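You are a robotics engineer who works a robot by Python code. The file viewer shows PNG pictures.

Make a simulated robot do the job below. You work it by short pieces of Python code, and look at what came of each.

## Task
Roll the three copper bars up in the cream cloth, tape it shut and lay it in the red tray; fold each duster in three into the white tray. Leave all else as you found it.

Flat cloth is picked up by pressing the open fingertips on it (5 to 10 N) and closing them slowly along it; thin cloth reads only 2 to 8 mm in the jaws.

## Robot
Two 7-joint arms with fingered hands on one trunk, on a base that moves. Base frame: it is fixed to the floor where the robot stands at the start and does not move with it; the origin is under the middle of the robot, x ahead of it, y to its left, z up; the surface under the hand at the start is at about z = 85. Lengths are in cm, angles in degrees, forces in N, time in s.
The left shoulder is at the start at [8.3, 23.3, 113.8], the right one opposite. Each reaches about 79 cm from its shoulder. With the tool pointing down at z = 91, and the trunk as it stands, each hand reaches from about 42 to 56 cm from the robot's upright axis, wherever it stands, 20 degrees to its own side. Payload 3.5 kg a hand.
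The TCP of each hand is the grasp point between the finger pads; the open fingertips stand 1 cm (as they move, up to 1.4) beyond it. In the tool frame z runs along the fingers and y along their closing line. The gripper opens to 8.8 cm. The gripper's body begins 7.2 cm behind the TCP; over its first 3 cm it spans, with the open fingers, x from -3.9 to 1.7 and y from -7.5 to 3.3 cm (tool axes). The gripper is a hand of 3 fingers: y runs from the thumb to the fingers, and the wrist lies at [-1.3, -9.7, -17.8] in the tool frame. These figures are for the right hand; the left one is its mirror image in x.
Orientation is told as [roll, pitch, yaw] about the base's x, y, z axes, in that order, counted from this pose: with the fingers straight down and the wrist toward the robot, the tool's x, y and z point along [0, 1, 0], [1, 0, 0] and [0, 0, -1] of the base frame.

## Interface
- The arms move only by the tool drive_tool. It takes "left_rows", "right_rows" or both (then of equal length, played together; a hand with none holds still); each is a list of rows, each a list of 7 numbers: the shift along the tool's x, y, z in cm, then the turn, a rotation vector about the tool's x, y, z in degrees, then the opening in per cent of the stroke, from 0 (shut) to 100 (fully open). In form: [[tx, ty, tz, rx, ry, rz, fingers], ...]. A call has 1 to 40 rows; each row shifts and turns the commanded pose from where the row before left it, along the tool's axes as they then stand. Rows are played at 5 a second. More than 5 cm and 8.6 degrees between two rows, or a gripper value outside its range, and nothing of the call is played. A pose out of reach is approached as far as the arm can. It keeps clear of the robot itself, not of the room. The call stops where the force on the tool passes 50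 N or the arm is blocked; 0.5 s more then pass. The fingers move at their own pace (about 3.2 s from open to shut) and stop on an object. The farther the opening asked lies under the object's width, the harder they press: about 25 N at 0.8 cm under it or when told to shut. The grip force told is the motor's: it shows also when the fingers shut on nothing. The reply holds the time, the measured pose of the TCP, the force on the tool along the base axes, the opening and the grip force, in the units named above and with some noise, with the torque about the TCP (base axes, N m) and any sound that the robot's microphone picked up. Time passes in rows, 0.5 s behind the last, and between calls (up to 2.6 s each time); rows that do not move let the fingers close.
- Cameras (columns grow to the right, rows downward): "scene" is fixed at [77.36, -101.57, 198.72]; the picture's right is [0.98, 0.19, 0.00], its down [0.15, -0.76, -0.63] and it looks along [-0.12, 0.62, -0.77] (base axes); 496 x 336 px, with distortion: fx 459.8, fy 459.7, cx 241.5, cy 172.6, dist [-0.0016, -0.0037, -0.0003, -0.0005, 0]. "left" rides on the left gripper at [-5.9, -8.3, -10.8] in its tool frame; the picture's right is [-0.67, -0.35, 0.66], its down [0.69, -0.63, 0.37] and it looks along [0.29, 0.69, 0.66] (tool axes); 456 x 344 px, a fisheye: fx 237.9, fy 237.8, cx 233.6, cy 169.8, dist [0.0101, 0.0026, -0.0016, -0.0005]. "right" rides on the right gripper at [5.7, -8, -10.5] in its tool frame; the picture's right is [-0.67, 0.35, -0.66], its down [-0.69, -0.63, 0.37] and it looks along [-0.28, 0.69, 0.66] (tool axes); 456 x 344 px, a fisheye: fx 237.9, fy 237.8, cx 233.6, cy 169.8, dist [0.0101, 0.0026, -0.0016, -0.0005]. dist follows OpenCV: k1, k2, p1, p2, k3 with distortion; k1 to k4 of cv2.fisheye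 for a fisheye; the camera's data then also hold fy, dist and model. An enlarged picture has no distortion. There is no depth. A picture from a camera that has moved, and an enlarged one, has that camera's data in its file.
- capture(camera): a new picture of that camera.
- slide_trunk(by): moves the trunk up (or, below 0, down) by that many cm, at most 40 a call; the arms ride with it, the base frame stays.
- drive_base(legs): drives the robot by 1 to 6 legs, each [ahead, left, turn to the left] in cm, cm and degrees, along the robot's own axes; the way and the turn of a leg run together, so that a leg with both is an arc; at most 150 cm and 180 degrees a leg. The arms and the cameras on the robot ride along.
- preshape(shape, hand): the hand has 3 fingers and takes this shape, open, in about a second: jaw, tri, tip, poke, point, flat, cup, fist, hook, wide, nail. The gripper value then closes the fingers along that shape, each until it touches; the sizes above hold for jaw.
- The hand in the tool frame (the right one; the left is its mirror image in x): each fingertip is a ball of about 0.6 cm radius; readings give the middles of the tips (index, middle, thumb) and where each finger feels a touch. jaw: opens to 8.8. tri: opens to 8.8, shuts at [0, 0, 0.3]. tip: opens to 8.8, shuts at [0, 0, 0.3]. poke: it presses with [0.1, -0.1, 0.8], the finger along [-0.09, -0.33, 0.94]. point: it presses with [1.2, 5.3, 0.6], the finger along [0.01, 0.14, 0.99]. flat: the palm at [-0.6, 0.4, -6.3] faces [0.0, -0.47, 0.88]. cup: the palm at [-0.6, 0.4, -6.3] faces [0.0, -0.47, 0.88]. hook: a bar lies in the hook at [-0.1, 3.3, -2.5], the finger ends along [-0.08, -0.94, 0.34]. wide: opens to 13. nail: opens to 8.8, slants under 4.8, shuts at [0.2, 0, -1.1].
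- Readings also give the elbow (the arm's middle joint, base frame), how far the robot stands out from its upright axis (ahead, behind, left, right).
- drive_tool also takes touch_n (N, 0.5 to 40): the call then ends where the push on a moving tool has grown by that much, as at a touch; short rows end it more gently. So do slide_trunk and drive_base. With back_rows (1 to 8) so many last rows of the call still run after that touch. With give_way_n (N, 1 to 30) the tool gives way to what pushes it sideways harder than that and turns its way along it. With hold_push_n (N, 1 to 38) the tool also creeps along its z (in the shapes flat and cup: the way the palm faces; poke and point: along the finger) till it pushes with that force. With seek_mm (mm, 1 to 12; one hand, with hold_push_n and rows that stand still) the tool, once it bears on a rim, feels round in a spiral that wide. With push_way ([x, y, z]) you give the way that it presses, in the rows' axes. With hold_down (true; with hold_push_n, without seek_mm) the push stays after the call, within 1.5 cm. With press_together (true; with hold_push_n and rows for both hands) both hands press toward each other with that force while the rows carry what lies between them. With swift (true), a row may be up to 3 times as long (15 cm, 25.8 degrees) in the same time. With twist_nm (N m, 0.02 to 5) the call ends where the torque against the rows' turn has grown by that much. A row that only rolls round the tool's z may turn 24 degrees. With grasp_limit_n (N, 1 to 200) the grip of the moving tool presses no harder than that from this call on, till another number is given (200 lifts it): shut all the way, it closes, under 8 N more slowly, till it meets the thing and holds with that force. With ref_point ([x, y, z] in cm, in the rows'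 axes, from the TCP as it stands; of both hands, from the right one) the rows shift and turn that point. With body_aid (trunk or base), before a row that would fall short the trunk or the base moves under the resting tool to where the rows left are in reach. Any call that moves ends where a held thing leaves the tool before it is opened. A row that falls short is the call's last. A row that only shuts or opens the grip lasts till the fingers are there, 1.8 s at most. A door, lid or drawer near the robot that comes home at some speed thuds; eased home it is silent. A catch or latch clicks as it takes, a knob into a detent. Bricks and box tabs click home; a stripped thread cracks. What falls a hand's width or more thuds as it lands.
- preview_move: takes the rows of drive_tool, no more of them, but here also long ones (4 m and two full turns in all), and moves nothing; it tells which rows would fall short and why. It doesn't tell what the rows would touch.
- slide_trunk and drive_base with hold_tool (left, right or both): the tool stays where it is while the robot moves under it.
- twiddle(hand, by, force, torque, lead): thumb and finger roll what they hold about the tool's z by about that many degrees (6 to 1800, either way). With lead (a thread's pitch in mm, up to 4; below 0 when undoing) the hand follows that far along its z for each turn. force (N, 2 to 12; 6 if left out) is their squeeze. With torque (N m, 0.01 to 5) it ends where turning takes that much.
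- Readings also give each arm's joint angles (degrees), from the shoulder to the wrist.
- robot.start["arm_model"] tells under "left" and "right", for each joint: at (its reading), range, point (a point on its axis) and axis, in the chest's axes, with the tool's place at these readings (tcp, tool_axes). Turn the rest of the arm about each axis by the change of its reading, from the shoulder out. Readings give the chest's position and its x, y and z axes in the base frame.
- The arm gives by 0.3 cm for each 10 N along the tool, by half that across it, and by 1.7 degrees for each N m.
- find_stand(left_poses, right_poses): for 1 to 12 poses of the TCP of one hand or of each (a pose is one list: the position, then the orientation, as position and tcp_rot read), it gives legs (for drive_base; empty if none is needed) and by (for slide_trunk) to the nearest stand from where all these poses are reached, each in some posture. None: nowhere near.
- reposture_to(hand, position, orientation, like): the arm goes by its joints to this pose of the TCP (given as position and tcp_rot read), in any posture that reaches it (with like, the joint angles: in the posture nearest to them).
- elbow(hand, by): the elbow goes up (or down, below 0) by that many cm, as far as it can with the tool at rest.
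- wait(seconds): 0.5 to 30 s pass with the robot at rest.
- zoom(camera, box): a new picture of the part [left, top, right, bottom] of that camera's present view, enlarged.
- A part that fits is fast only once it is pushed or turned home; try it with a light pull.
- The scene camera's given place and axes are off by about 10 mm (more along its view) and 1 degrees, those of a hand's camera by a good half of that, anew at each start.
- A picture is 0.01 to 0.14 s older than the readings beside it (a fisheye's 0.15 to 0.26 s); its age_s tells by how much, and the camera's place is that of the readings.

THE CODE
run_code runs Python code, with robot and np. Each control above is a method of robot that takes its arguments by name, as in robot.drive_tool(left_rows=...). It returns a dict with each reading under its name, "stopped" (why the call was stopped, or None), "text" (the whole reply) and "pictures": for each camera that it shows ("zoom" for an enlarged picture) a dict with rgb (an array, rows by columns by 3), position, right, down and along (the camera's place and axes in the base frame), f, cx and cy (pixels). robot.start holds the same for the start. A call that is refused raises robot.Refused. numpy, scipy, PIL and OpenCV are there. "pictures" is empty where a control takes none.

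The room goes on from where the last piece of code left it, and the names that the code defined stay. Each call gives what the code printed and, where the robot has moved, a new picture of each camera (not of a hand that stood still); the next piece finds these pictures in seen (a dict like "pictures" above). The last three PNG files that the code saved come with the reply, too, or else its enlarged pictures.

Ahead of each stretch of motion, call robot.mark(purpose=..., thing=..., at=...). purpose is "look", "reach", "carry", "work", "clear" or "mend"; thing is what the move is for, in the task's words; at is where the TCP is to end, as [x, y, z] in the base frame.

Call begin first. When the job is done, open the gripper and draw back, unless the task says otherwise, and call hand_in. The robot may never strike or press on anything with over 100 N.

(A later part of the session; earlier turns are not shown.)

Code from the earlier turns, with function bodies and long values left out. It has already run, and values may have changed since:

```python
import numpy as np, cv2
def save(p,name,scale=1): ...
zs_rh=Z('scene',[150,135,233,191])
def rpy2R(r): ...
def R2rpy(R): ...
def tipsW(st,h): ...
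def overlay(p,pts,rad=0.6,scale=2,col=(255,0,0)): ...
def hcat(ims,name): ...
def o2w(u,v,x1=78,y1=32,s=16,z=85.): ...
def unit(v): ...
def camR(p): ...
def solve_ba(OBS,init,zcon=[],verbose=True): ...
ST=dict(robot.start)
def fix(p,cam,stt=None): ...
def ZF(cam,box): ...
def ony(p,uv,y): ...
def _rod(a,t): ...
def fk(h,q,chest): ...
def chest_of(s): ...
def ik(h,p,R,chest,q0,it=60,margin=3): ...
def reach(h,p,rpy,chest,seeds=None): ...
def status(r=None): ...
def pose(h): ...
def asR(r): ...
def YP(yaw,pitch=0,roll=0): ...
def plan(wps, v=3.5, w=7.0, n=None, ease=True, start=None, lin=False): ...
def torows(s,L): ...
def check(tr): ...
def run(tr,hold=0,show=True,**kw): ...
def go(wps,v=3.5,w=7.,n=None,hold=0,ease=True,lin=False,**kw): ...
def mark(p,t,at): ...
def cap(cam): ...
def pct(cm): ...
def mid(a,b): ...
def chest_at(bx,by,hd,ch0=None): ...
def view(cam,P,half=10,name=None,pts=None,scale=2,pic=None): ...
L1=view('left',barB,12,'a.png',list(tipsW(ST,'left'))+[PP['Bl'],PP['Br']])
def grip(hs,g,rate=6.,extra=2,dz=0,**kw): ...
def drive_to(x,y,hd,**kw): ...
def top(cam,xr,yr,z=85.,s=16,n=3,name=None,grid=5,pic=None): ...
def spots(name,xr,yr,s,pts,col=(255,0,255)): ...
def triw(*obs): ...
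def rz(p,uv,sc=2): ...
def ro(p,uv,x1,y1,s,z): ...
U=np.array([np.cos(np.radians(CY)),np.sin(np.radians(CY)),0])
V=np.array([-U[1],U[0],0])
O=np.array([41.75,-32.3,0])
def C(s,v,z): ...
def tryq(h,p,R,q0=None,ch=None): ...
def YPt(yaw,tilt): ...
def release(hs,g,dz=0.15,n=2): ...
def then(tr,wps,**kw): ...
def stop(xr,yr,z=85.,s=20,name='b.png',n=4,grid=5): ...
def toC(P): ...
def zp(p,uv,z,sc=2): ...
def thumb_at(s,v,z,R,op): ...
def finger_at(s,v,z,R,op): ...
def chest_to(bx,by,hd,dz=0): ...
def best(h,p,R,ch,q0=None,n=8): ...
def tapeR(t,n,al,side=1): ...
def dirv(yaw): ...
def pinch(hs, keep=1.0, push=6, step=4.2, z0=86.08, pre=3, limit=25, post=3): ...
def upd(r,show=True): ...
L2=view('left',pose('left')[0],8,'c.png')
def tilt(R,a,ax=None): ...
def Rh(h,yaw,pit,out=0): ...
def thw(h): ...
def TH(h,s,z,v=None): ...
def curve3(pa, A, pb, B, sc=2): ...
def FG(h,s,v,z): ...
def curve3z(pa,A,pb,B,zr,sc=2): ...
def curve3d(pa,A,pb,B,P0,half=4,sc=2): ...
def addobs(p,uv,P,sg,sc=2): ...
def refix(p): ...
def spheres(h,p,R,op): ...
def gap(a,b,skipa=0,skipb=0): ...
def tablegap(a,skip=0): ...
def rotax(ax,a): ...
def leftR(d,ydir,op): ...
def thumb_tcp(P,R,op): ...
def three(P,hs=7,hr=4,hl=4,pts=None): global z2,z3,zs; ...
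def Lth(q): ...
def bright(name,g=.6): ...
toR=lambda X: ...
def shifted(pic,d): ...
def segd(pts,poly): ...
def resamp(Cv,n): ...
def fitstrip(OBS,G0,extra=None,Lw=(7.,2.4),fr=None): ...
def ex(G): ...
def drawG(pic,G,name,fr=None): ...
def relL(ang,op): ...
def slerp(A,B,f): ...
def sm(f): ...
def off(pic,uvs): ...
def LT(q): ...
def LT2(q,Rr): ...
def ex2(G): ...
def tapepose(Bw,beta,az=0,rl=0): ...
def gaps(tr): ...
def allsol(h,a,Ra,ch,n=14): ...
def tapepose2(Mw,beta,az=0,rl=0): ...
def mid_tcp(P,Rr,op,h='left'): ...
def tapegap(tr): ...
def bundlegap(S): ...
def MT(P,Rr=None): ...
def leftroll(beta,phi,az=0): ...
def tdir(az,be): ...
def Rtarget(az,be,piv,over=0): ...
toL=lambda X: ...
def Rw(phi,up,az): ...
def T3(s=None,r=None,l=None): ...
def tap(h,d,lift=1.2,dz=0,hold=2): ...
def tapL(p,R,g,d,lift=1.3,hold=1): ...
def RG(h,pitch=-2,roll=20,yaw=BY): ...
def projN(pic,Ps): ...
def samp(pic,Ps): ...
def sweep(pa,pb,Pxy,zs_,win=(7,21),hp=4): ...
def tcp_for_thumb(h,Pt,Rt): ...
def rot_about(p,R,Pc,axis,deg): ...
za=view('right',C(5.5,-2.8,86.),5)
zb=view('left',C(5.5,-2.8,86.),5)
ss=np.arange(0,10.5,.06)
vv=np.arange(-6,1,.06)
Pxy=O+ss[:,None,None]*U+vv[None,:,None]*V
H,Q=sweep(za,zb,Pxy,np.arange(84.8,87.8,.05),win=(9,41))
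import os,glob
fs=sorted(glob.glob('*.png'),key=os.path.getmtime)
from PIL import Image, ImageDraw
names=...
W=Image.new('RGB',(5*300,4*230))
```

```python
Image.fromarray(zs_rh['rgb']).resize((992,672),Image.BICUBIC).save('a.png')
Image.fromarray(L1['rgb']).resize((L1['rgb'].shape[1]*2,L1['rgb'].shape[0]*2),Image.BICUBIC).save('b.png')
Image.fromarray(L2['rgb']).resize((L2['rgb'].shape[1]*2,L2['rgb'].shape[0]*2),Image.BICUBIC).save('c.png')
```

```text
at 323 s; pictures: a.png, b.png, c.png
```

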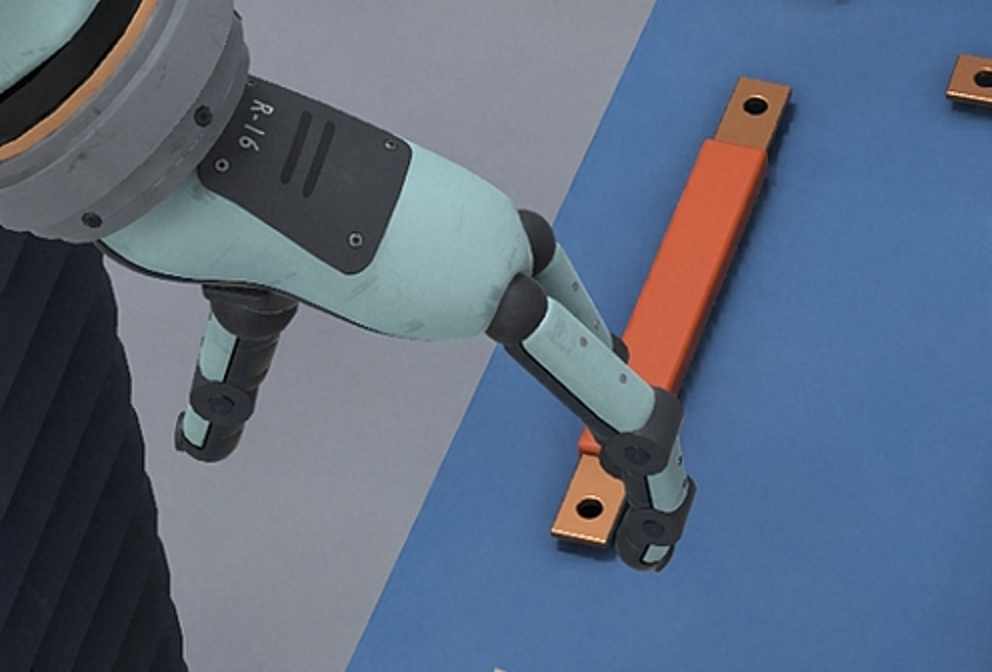

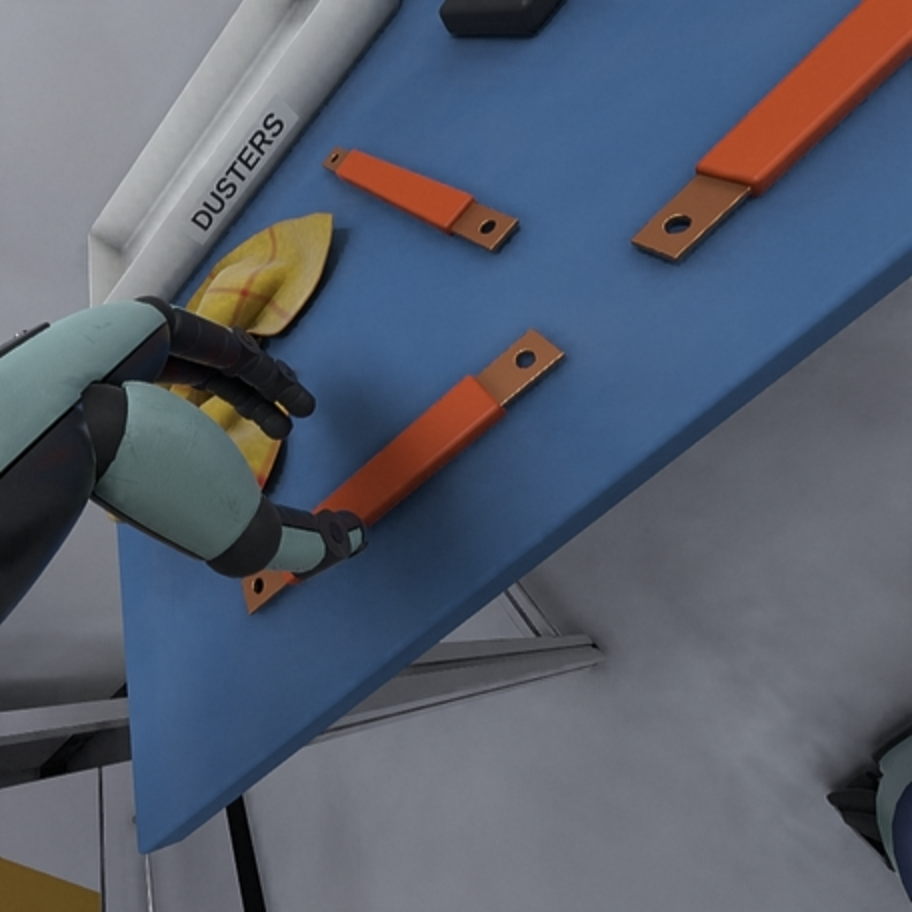

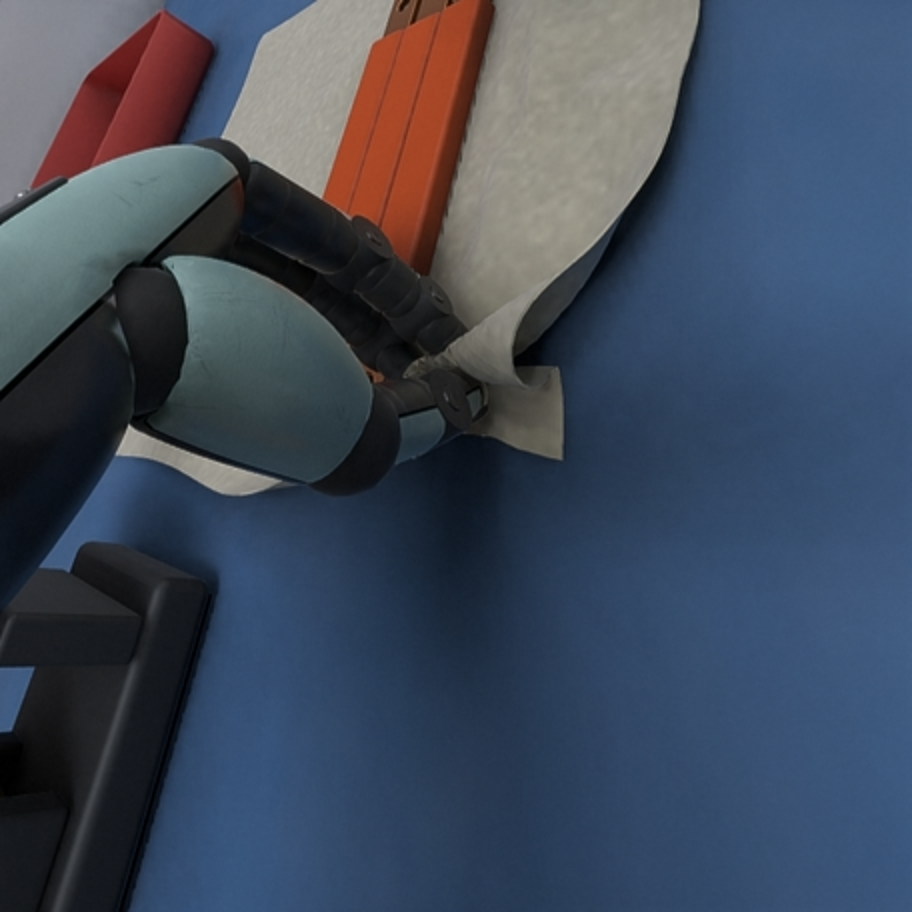

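```python
pl,Rl=pose('left'); p,R=pose('right')
RU=YP(-6.8,1,0); RO=YP(60,-20,0); PO=C(6,-25,92)
T1=thumb_tcp(C(4.8,-2.2,88.3),RU,6.8)
mark('mend','cream cloth bundle',thumb_tcp(C(3.8,-2.2,85.9),RU,6.8))
tr=plan({'right':[(p+[.5,-5,2],slerp(R,RO,.15),pct(4)),(PO+[0,4,0],slerp(R,RO,.7),pct(5.5)),(PO,RO,pct(5.5))],
         'left':[(pl+[.5,0,1],slerp(Rl,RU,.1),pct(4.5)),(T1+[0,.5,1],slerp(Rl,RU,.8),pct(6.8)),(T1,RU,pct(6.8))]},v=3,w=7)
t=check(tr); g_=np.round(gaps(tr),1); print(g_.T)
if 'every row' in t and g_[:,0].min()>.8:
    run(tr,grasp_limit_n=8)
    print([np.round(toC(q),2) for q in tipsW(ST,'left')])
    three(C(3,-3,86),14,13,9)
```

```text
preview(12 rows): every row is in reach
left fingertips at the last pose, as now bent (base frame): [[52.7, -36.2, 88.1], [52.8, -34.9, 88.1], [47.8, -35.2, 88.3]]
right fingertips at the last pose, as now bent (base frame): [[46.0, -55.5, 92.5], [47.3, -56.1, 92.5], [44.1, -59.7, 90.8]]
[[ 3.2  6.1  8.7 10.6 12.  13.3 12.7 12.  12.1 12.2 12.3 12.4]
 [ 2.8  3.4  3.6  3.6  3.6  3.6  3.6  3.5  3.4  3.   2.6  2.5]
 [ 3.1  4.   4.5  4.8  5.   5.1  5.1  5.1  5.   5.   5.   5. ]]
t 326.8 stopped: None | base [-13.88, -22.64, -6.5]
  l [50.28, -35.39, 88.52] [0.0, 1.2, -6.7] F [-2.0, -0.8, 2.0] open 6.75 grip 0.0 q [78, 4, -37, 54, 47, -95, 78]
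  r [45.27, -57.82, 91.9] [0.0, -20.0, 59.9] F [5.8, 2.5, 2.4] open 5.4 grip 0.1 q [54, 35, 9, 62, 113, -109, -28]
  > left joints allow a turn about the tool's z of: [70.0, -30.0]
  > right joints allow a turn about the tool's z of: [190.0, -30.0]
[array([12.73, -2.81, 88.15]), array([12.78, -1.3 , 88.17]), array([ 4.82, -2.2 , 88.31])]
at 327 s; pictures: scene, right, left, a.png, b.png, c.png
```

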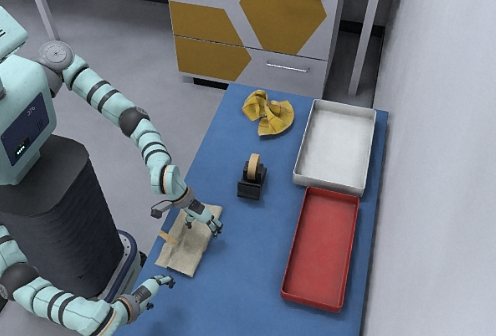

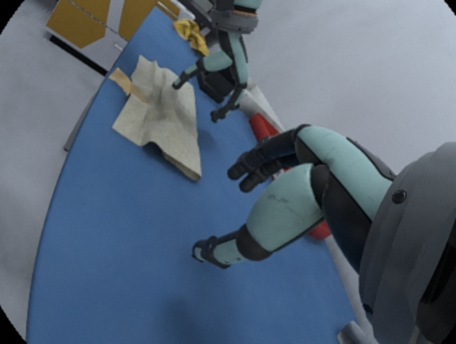

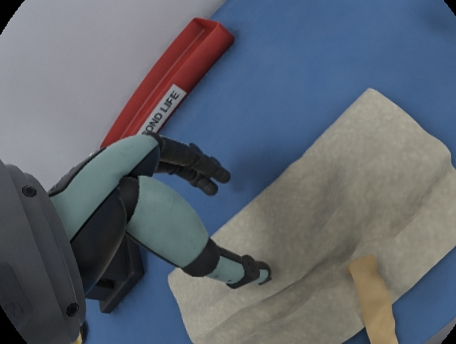

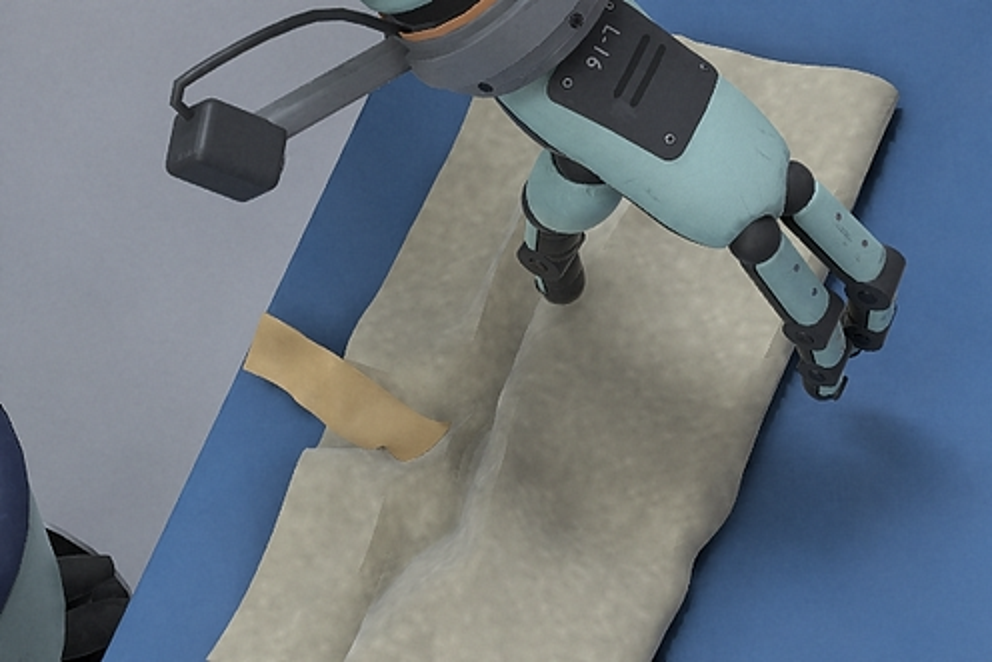

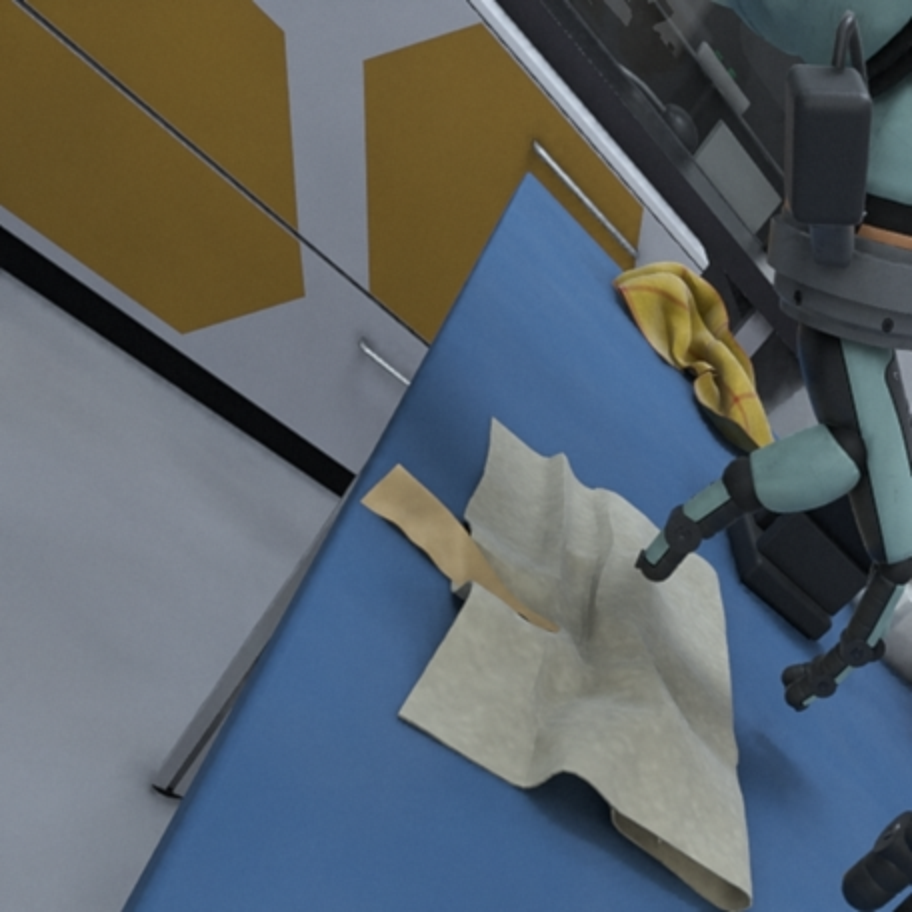

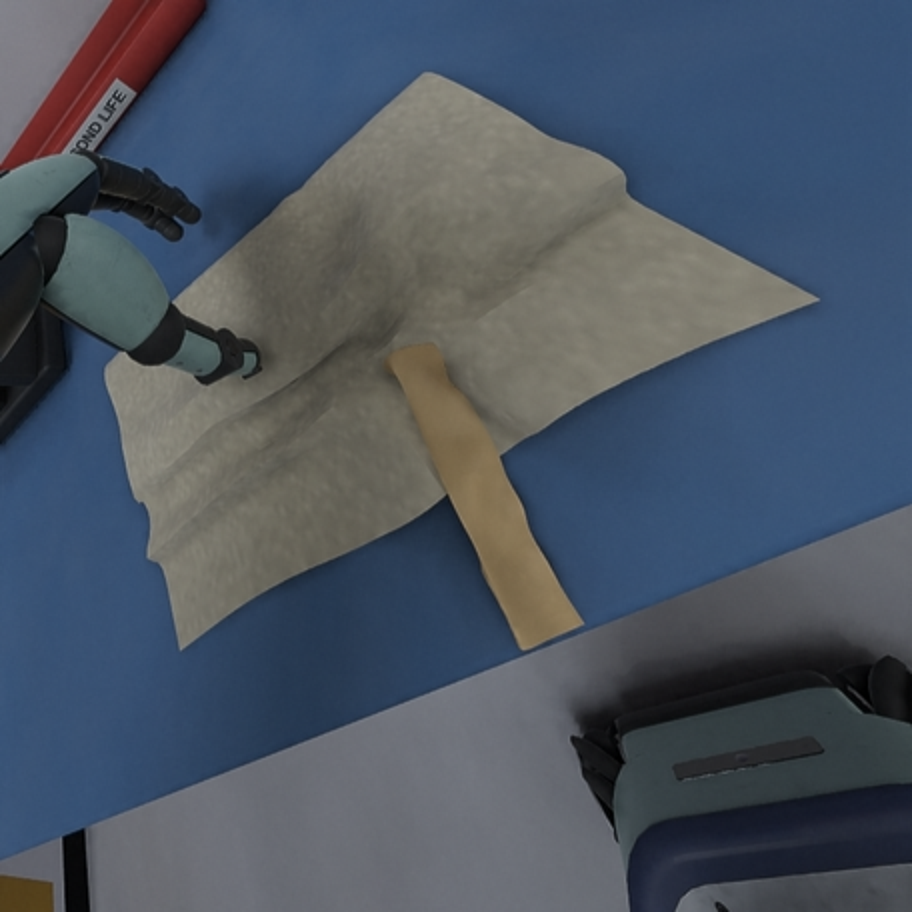

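```python
for k in [dict(s=(244,368),r=(362,502),l=(584,624)),dict(s=(266,313),r=(400,465),l=(523,651)),dict(s=(447,425),l=(388,355)),dict(s=(405,461),r=(556,630),l=(437,344))]:
    X,e=T3(**k); print(np.round(toC(X),2),np.round(e,2))
f=lambda s_,z_: tcp_for_thumb('left',C(s_,-2.3,z_),RU)
r=go({'left':[(f(4.7,87.3),RU,None),(f(4.05,86.6),RU,None),(f(3.8,86.15),RU,None)]},v=.5)
r=go({'left':[(f(3.8,85.7),RU,None)]},v=.2,ease=False,touch_n=6)
print([np.round(toC(q),2) for q in tipsW(ST,'left')])
three(C(5,-3,86),10,9,7)
```

```text
[-3.99 -5.62 84.91] [0.03 0.12 0.14]
[-3.7  -4.33 86.1 ] [0.05 0.12 0.17]
[ 2.59 -6.12 85.79] [0.03 0.03]
[ 2.1  -7.75 86.2 ] [0.03 0.15 0.13]
t 329.3 stopped: None | base [-13.88, -22.64, -6.5]
  l [49.26, -35.42, 86.35] [0.2, 0.9, -6.7] F [-2.1, -2.1, 3.6] open 7.06 grip 0.0 q [75, 4, -39, 56, 45, -94, 79]
  r [45.26, -57.85, 91.91] [0.0, -20.0, 59.9] F [6.2, 1.8, 2.1] open 5.4 grip 0.1 q [54, 35, 9, 62, 113, -109, -28]
  > left joints allow a turn about the tool's z of: [70.0, -30.0]
t 330.2 stopped: None | base [-13.88, -22.64, -6.5]
  l [49.22, -35.44, 86.05] [-0.2, 0.7, -7.2] F [-1.4, 0.5, -0.1] open 6.87 grip 0.2 q [74, 4, -39, 57, 45, -93, 78]
  r [45.25, -57.84, 91.93] [0.0, -20.0, 59.9] F [5.9, 1.4, 2.0] open 5.4 grip 0.0 q [54, 35, 9, 62, 113, -109, -28]
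  > left_touch: [-, [0.78, 4.07, 1.02], -]
  > left joints allow a turn about the tool's z of: [70.0, -30.0]
[array([11.68, -3.  , 85.71]), array([11.74, -1.49, 85.73]), array([ 3.73, -2.35, 85.81])]
at 330 s; pictures: scene, left, a.png, b.png, c.png
```

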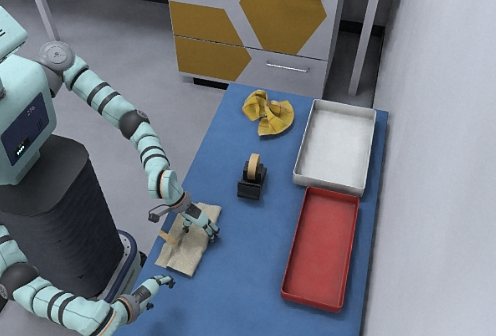

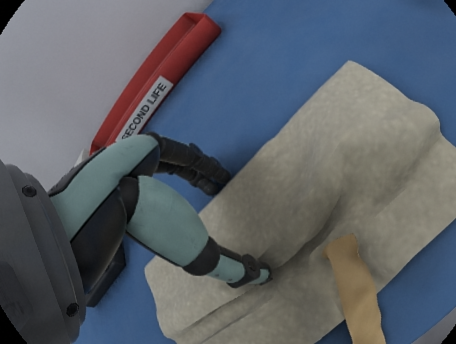

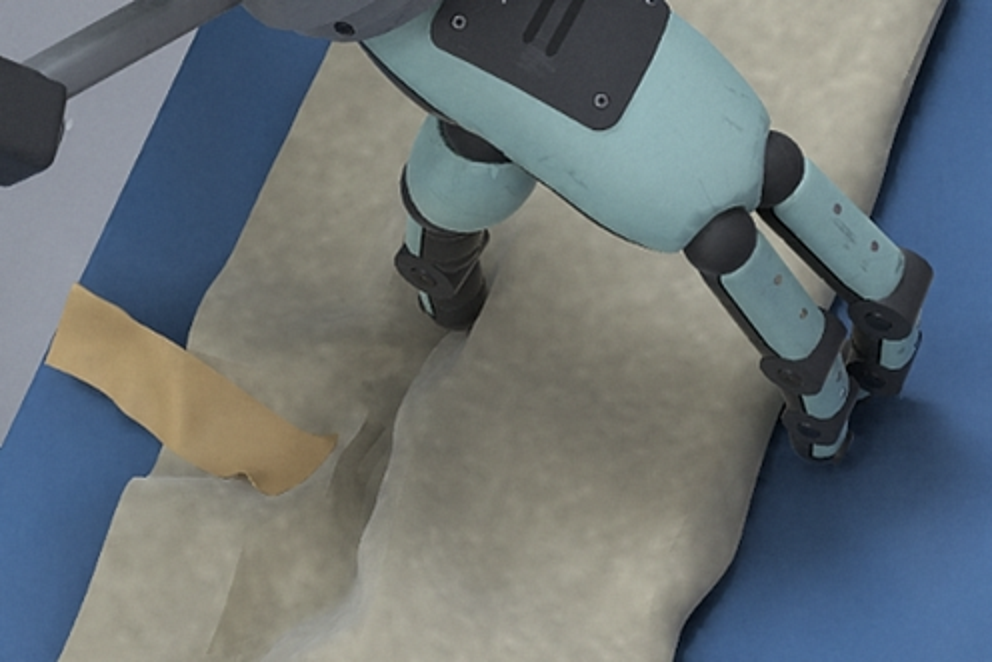

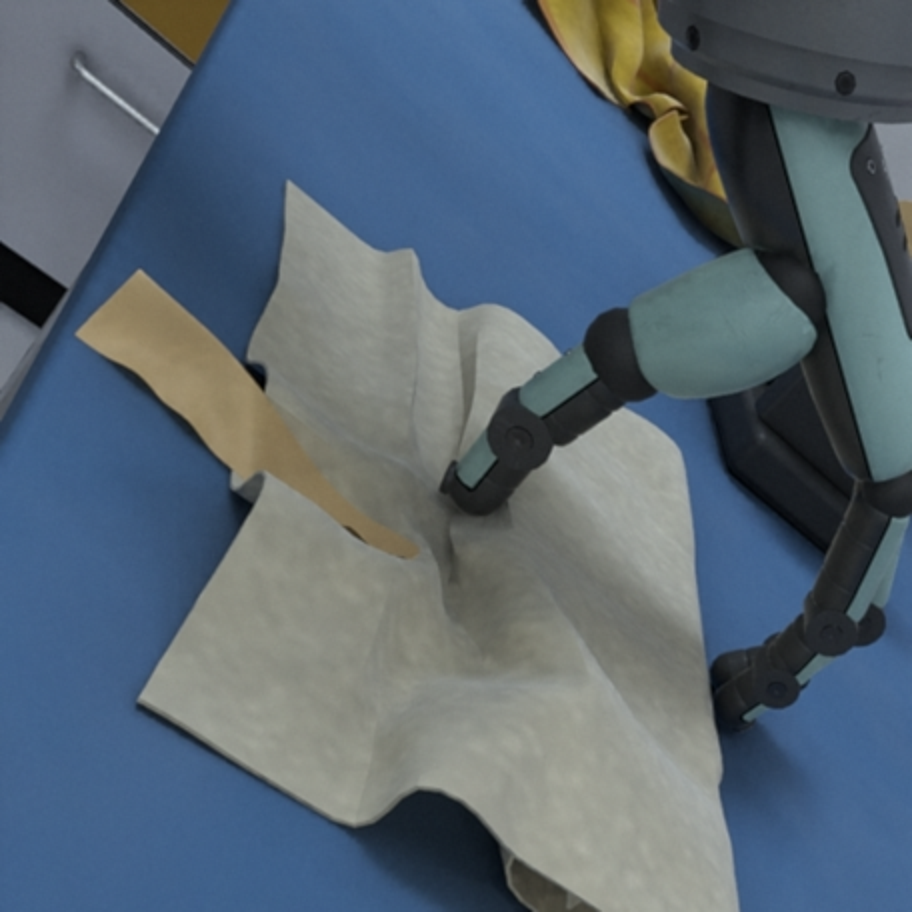

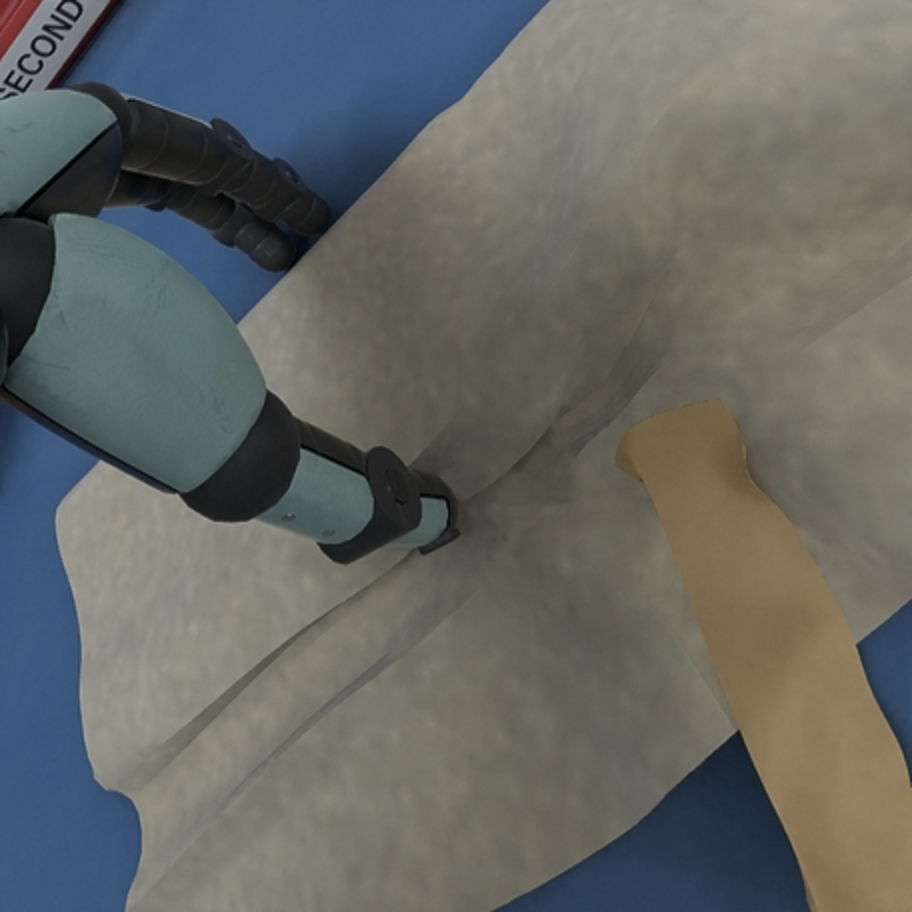

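```python
pl,Rl=pose('left')
L=[(pl-U*s_,Rl,pct(o)) for o,s_ in zip([6.4,5.9,5.5,5.1,5.0,5.0],[.1,.2,.25,.25,.25,.25])]
r=run({'left':L},grasp_limit_n=9)
print([np.round(toC(q),2) for q in tipsW(ST,'left')])
pl,Rl=pose('left'); mark('carry','cream cloth bundle',pl-8*U)
r=go({'left':[(pl-2.5*U,Rl,None)]},v=.6)
print([np.round(toC(q),2) for q in tipsW(ST,'left')])
three(C(1,-3,86),11,9,8)
```

```text
t 331.6 stopped: None | base [-13.88, -22.64, -6.5]
  l [49.05, -35.4, 86.03] [-0.1, 0.7, -7.2] F [-1.4, 0.3, 2.8] open 6.08 grip 8.8 q [74, 4, -39, 58, 45, -94, 79]
  r [45.24, -57.85, 91.92] [0.0, -20.0, 59.9] F [6.2, 0.5, 0.9] open 5.4 grip 0.1 q [54, 35, 9, 62, 113, -109, -28]
  > left_touch: [-, [0.8, 3.53, 0.97], -]
  > left joints allow a turn about the tool's z of: [70.0, -30.0]
[array([11.05, -2.98, 85.58]), array([11.12, -1.46, 85.67]), array([ 3.9 , -2.24, 85.82])]
t 333.1 stopped: None | base [-13.88, -22.64, -6.5]
  l [46.62, -35.09, 86.08] [-0.1, 0.5, -7.2] F [4.0, 0.2, 4.8] open 5.77 grip 8.5 q [70, 4, -39, 67, 45, -101, 83]
  r [45.24, -57.85, 91.92] [0.0, -20.0, 59.9] F [4.9, 0.4, -0.3] open 5.4 grip 0.0 q [54, 35, 9, 62, 113, -109, -28]
  > left_touch: [[-0.54, 3.1, 0.3], -, [-0.01, -2.71, 0.31]]
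  > left joints allow a turn about the tool's z of: [90.0, -40.0]
[array([ 8.71, -2.87, 85.77]), array([ 8.84, -1.45, 85.68]), array([ 1.75, -2.21, 85.79])]
at 334 s; pictures: scene, left, a.png, b.png, c.png
```

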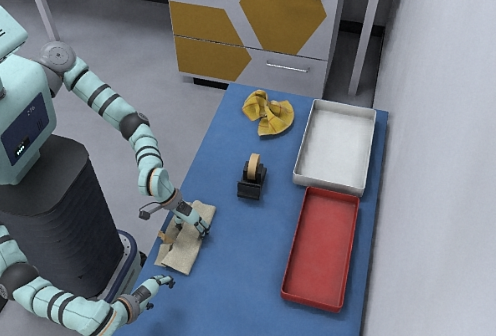

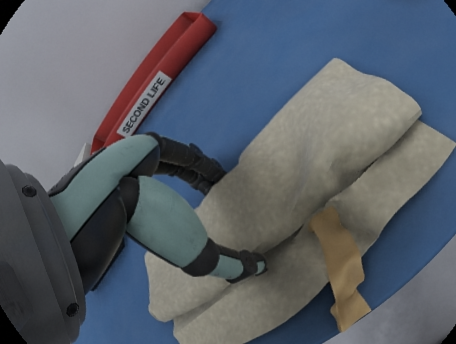

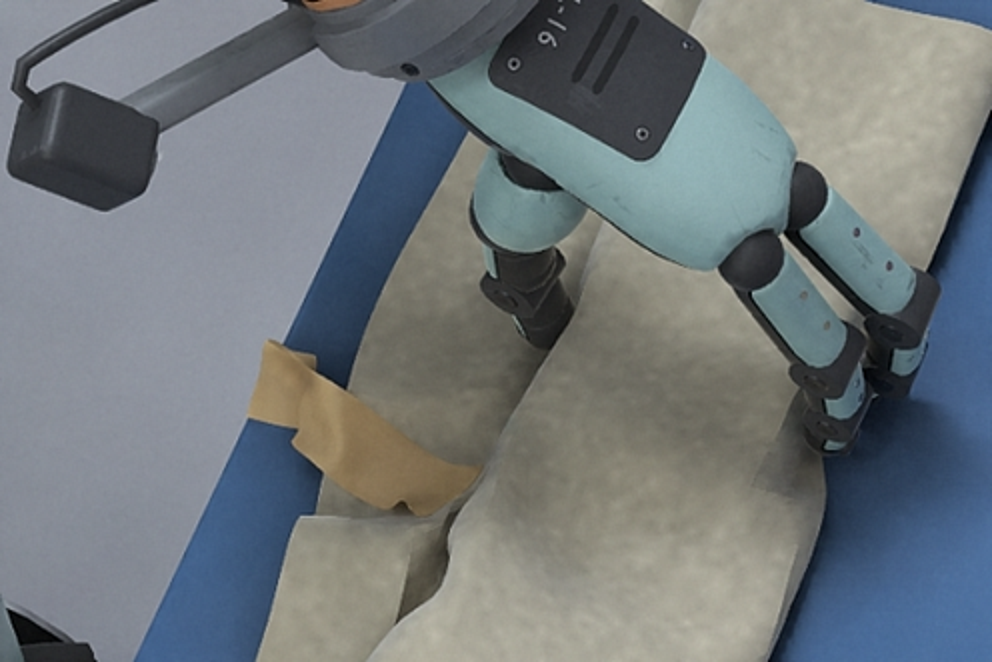

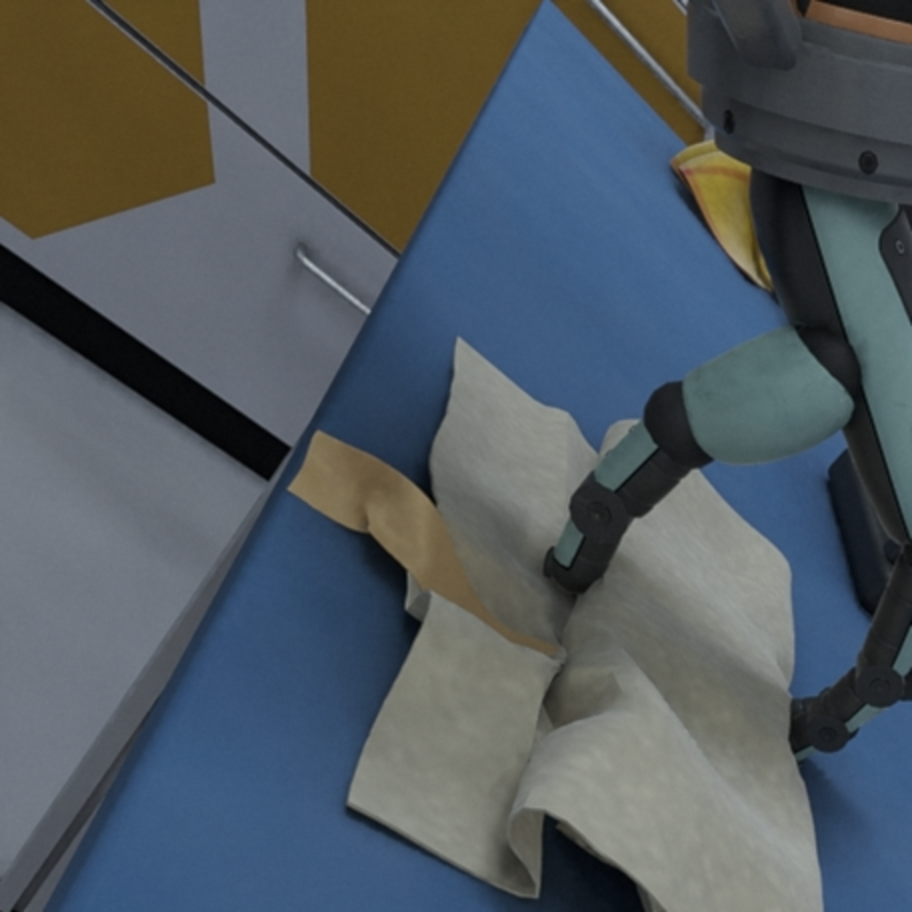

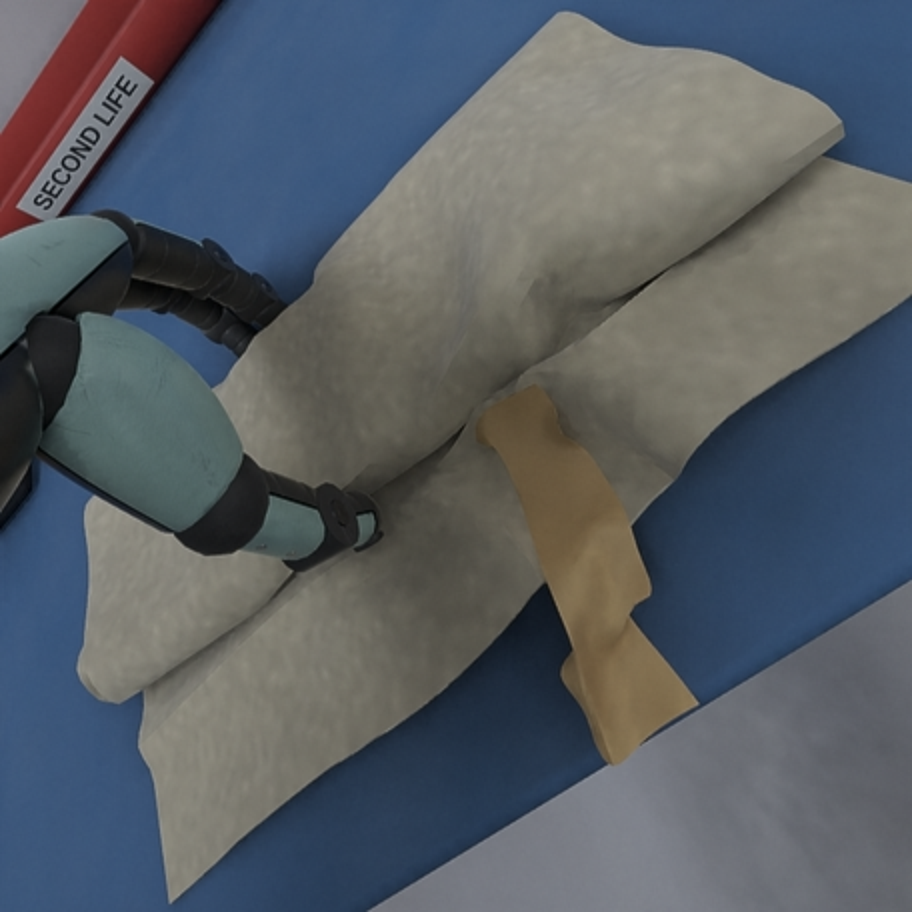

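```python
pl,Rl=pose('left')
r=run({'left':[(pl,Rl,pct(o)) for o in (4.8,4.6,4.6,4.6)]},grasp_limit_n=14)
print([np.round(toC(q),2) for q in tipsW(ST,'left')],r.get('left_mean force'))
pl,Rl=pose('left'); mark('carry','cream cloth bundle',pl+[0,0,9])
r=go({'left':[(pl+[0,0,1.6]+.2*U,Rl,None)]},v=.35,hold=2)
print([np.round(toC(q),2) for q in tipsW(ST,'left')],r.get('left_mean force'))
three(C(3,-4,86.5),14,12,9)
```

```text
t 337.7 stopped: None | base [-13.88, -22.64, -6.5]
  l [46.57, -35.11, 86.1] [-0.1, 0.6, -7.1] F [1.3, 3.4, 3.1] open 5.61 grip 14.6 q [70, 4, -39, 67, 45, -101, 83]
  r [45.25, -57.83, 91.93] [0.0, -20.0, 59.9] F [5.5, -0.4, 1.4] open 5.4 grip 0.1 q [54, 35, 9, 62, 113, -109, -28]
  > left_touch: [[-0.53, 2.97, 0.26], -, [0.01, -2.94, 0.33]]
  > left joints allow a turn about the tool's z of: [90.0, -40.0]
[array([ 8.55, -2.94, 85.75]), array([ 8.56, -1.44, 85.78]), array([ 1.56, -2.28, 85.87])] [1.84, 2.2, 2.48]
t 339.7 stopped: None | base [-13.88, -22.64, -6.5]
  l [46.75, -35.13, 87.55] [-0.2, 0.8, -7.2] F [0.2, 0.8, -4.0] open 5.61 grip 13.7 q [71, 4, -37, 68, 46, -103, 83]
  r [45.29, -57.85, 91.91] [0.0, -20.0, 59.9] F [5.3, -0.4, 1.3] open 5.4 grip 0.2 q [54, 35, 9, 62, 113, -109, -28]
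  > left_touch: [[-0.48, 3.02, 0.35], -, [-0.01, -2.93, 0.3]]
  > left joints allow a turn about the tool's z of: [90.0, -40.0]
[array([ 8.71, -2.92, 87.11]), array([ 8.77, -1.45, 87.18]), array([ 1.73, -2.26, 87.35])] [0.99, 0.79, -3.77]
at 340 s; pictures: scene, left, a.png, b.png, c.png
```

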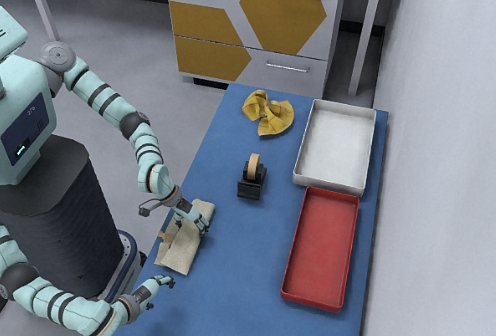

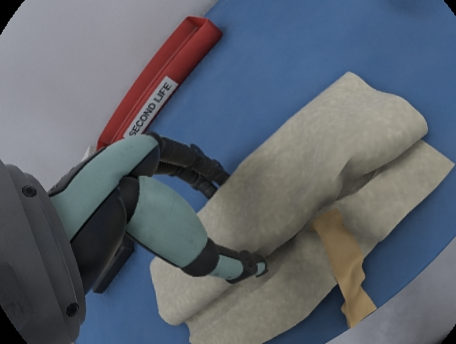

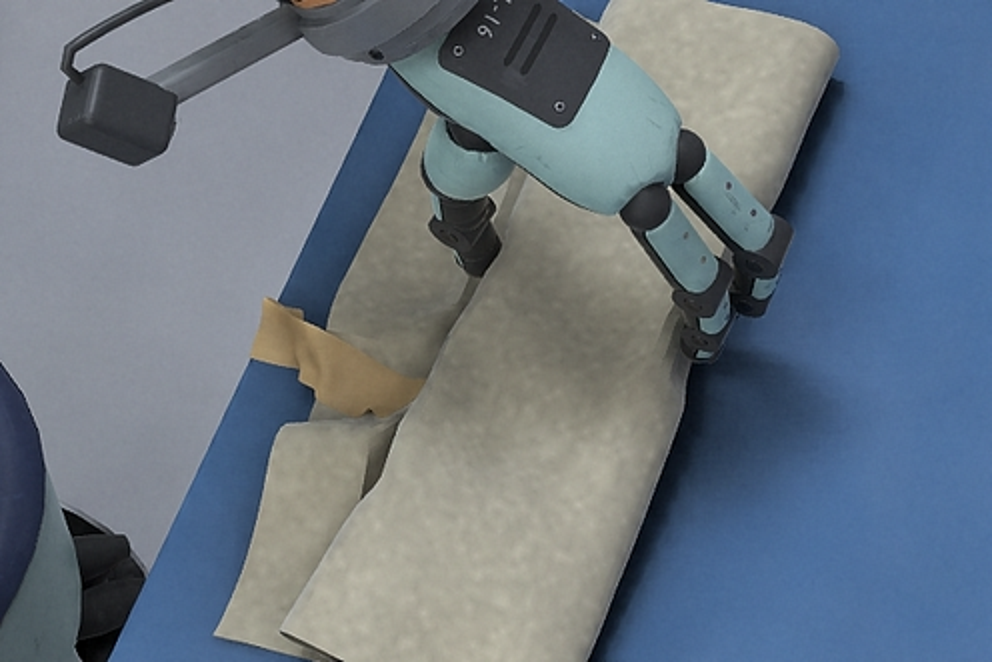

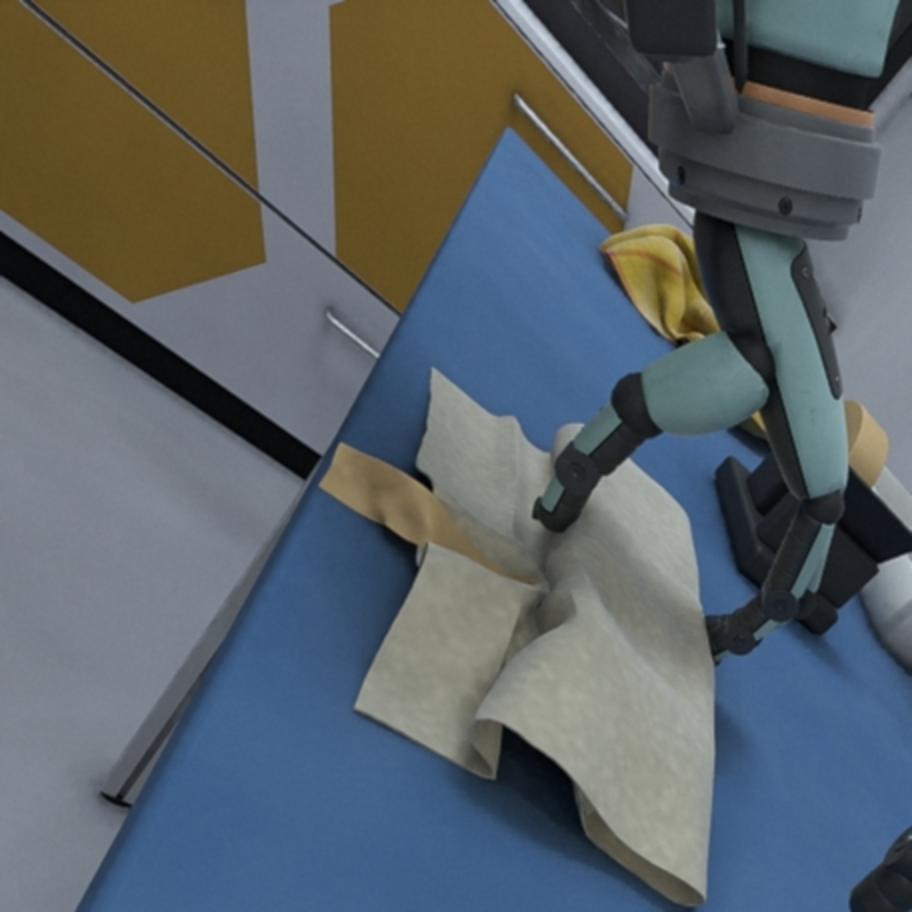

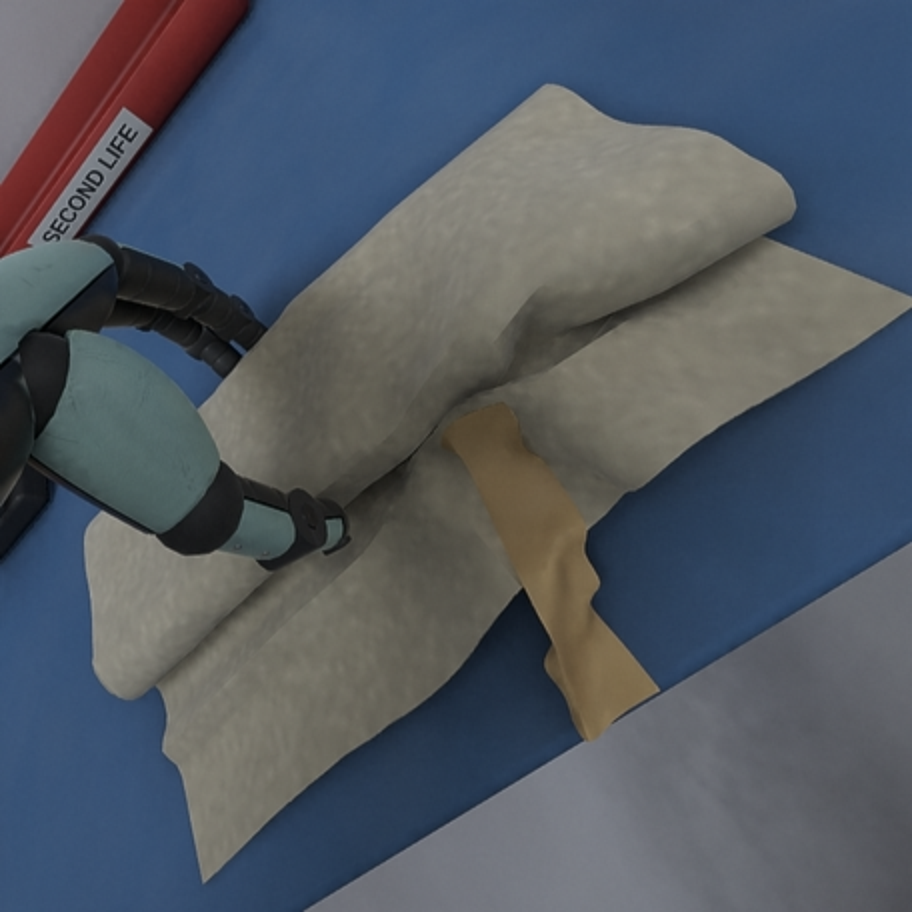

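```python
pl,Rl=pose('left')
r=go({'left':[(pl+[0,0,3.5]-.8*U,Rl,None),(pl+[0,0,6]-2.2*U,Rl,None),(pl+[0,0,8.8]-2.6*U,Rl,None)]},v=[1.2,.7,.6])
print([np.round(toC(q),2) for q in tipsW(ST,'left')],r.get('left_mean force'))
three(C(0,-4,90.5),14,12,10)
```

```text
t 342.9 stopped: None | base [-13.88, -22.64, -6.5]
  l [44.17, -34.85, 96.36] [-0.1, 0.8, -7.2] F [-0.2, -0.5, -4.4] open 5.61 grip 13.9 q [82, 13, -45, 78, 70, -118, 100]
  r [45.29, -57.85, 91.91] [0.0, -20.0, 59.9] F [5.4, 1.6, 2.3] open 5.4 grip 0.0 q [54, 35, 9, 62, 113, -109, -28]
  > left_touch: [[-0.45, 3.07, 0.41], [0.93, 2.94, 0.27], [-0.06, -2.94, 0.25]]
  > left joints allow a turn about the tool's z of: [110.0, -60.0]
[array([ 5.97, -2.86, 95.91]), array([ 6.17, -1.43, 95.99]), array([-0.86, -2.24, 96.16])] None
at 344 s; pictures: scene, left, a.png, b.png, c.png
```

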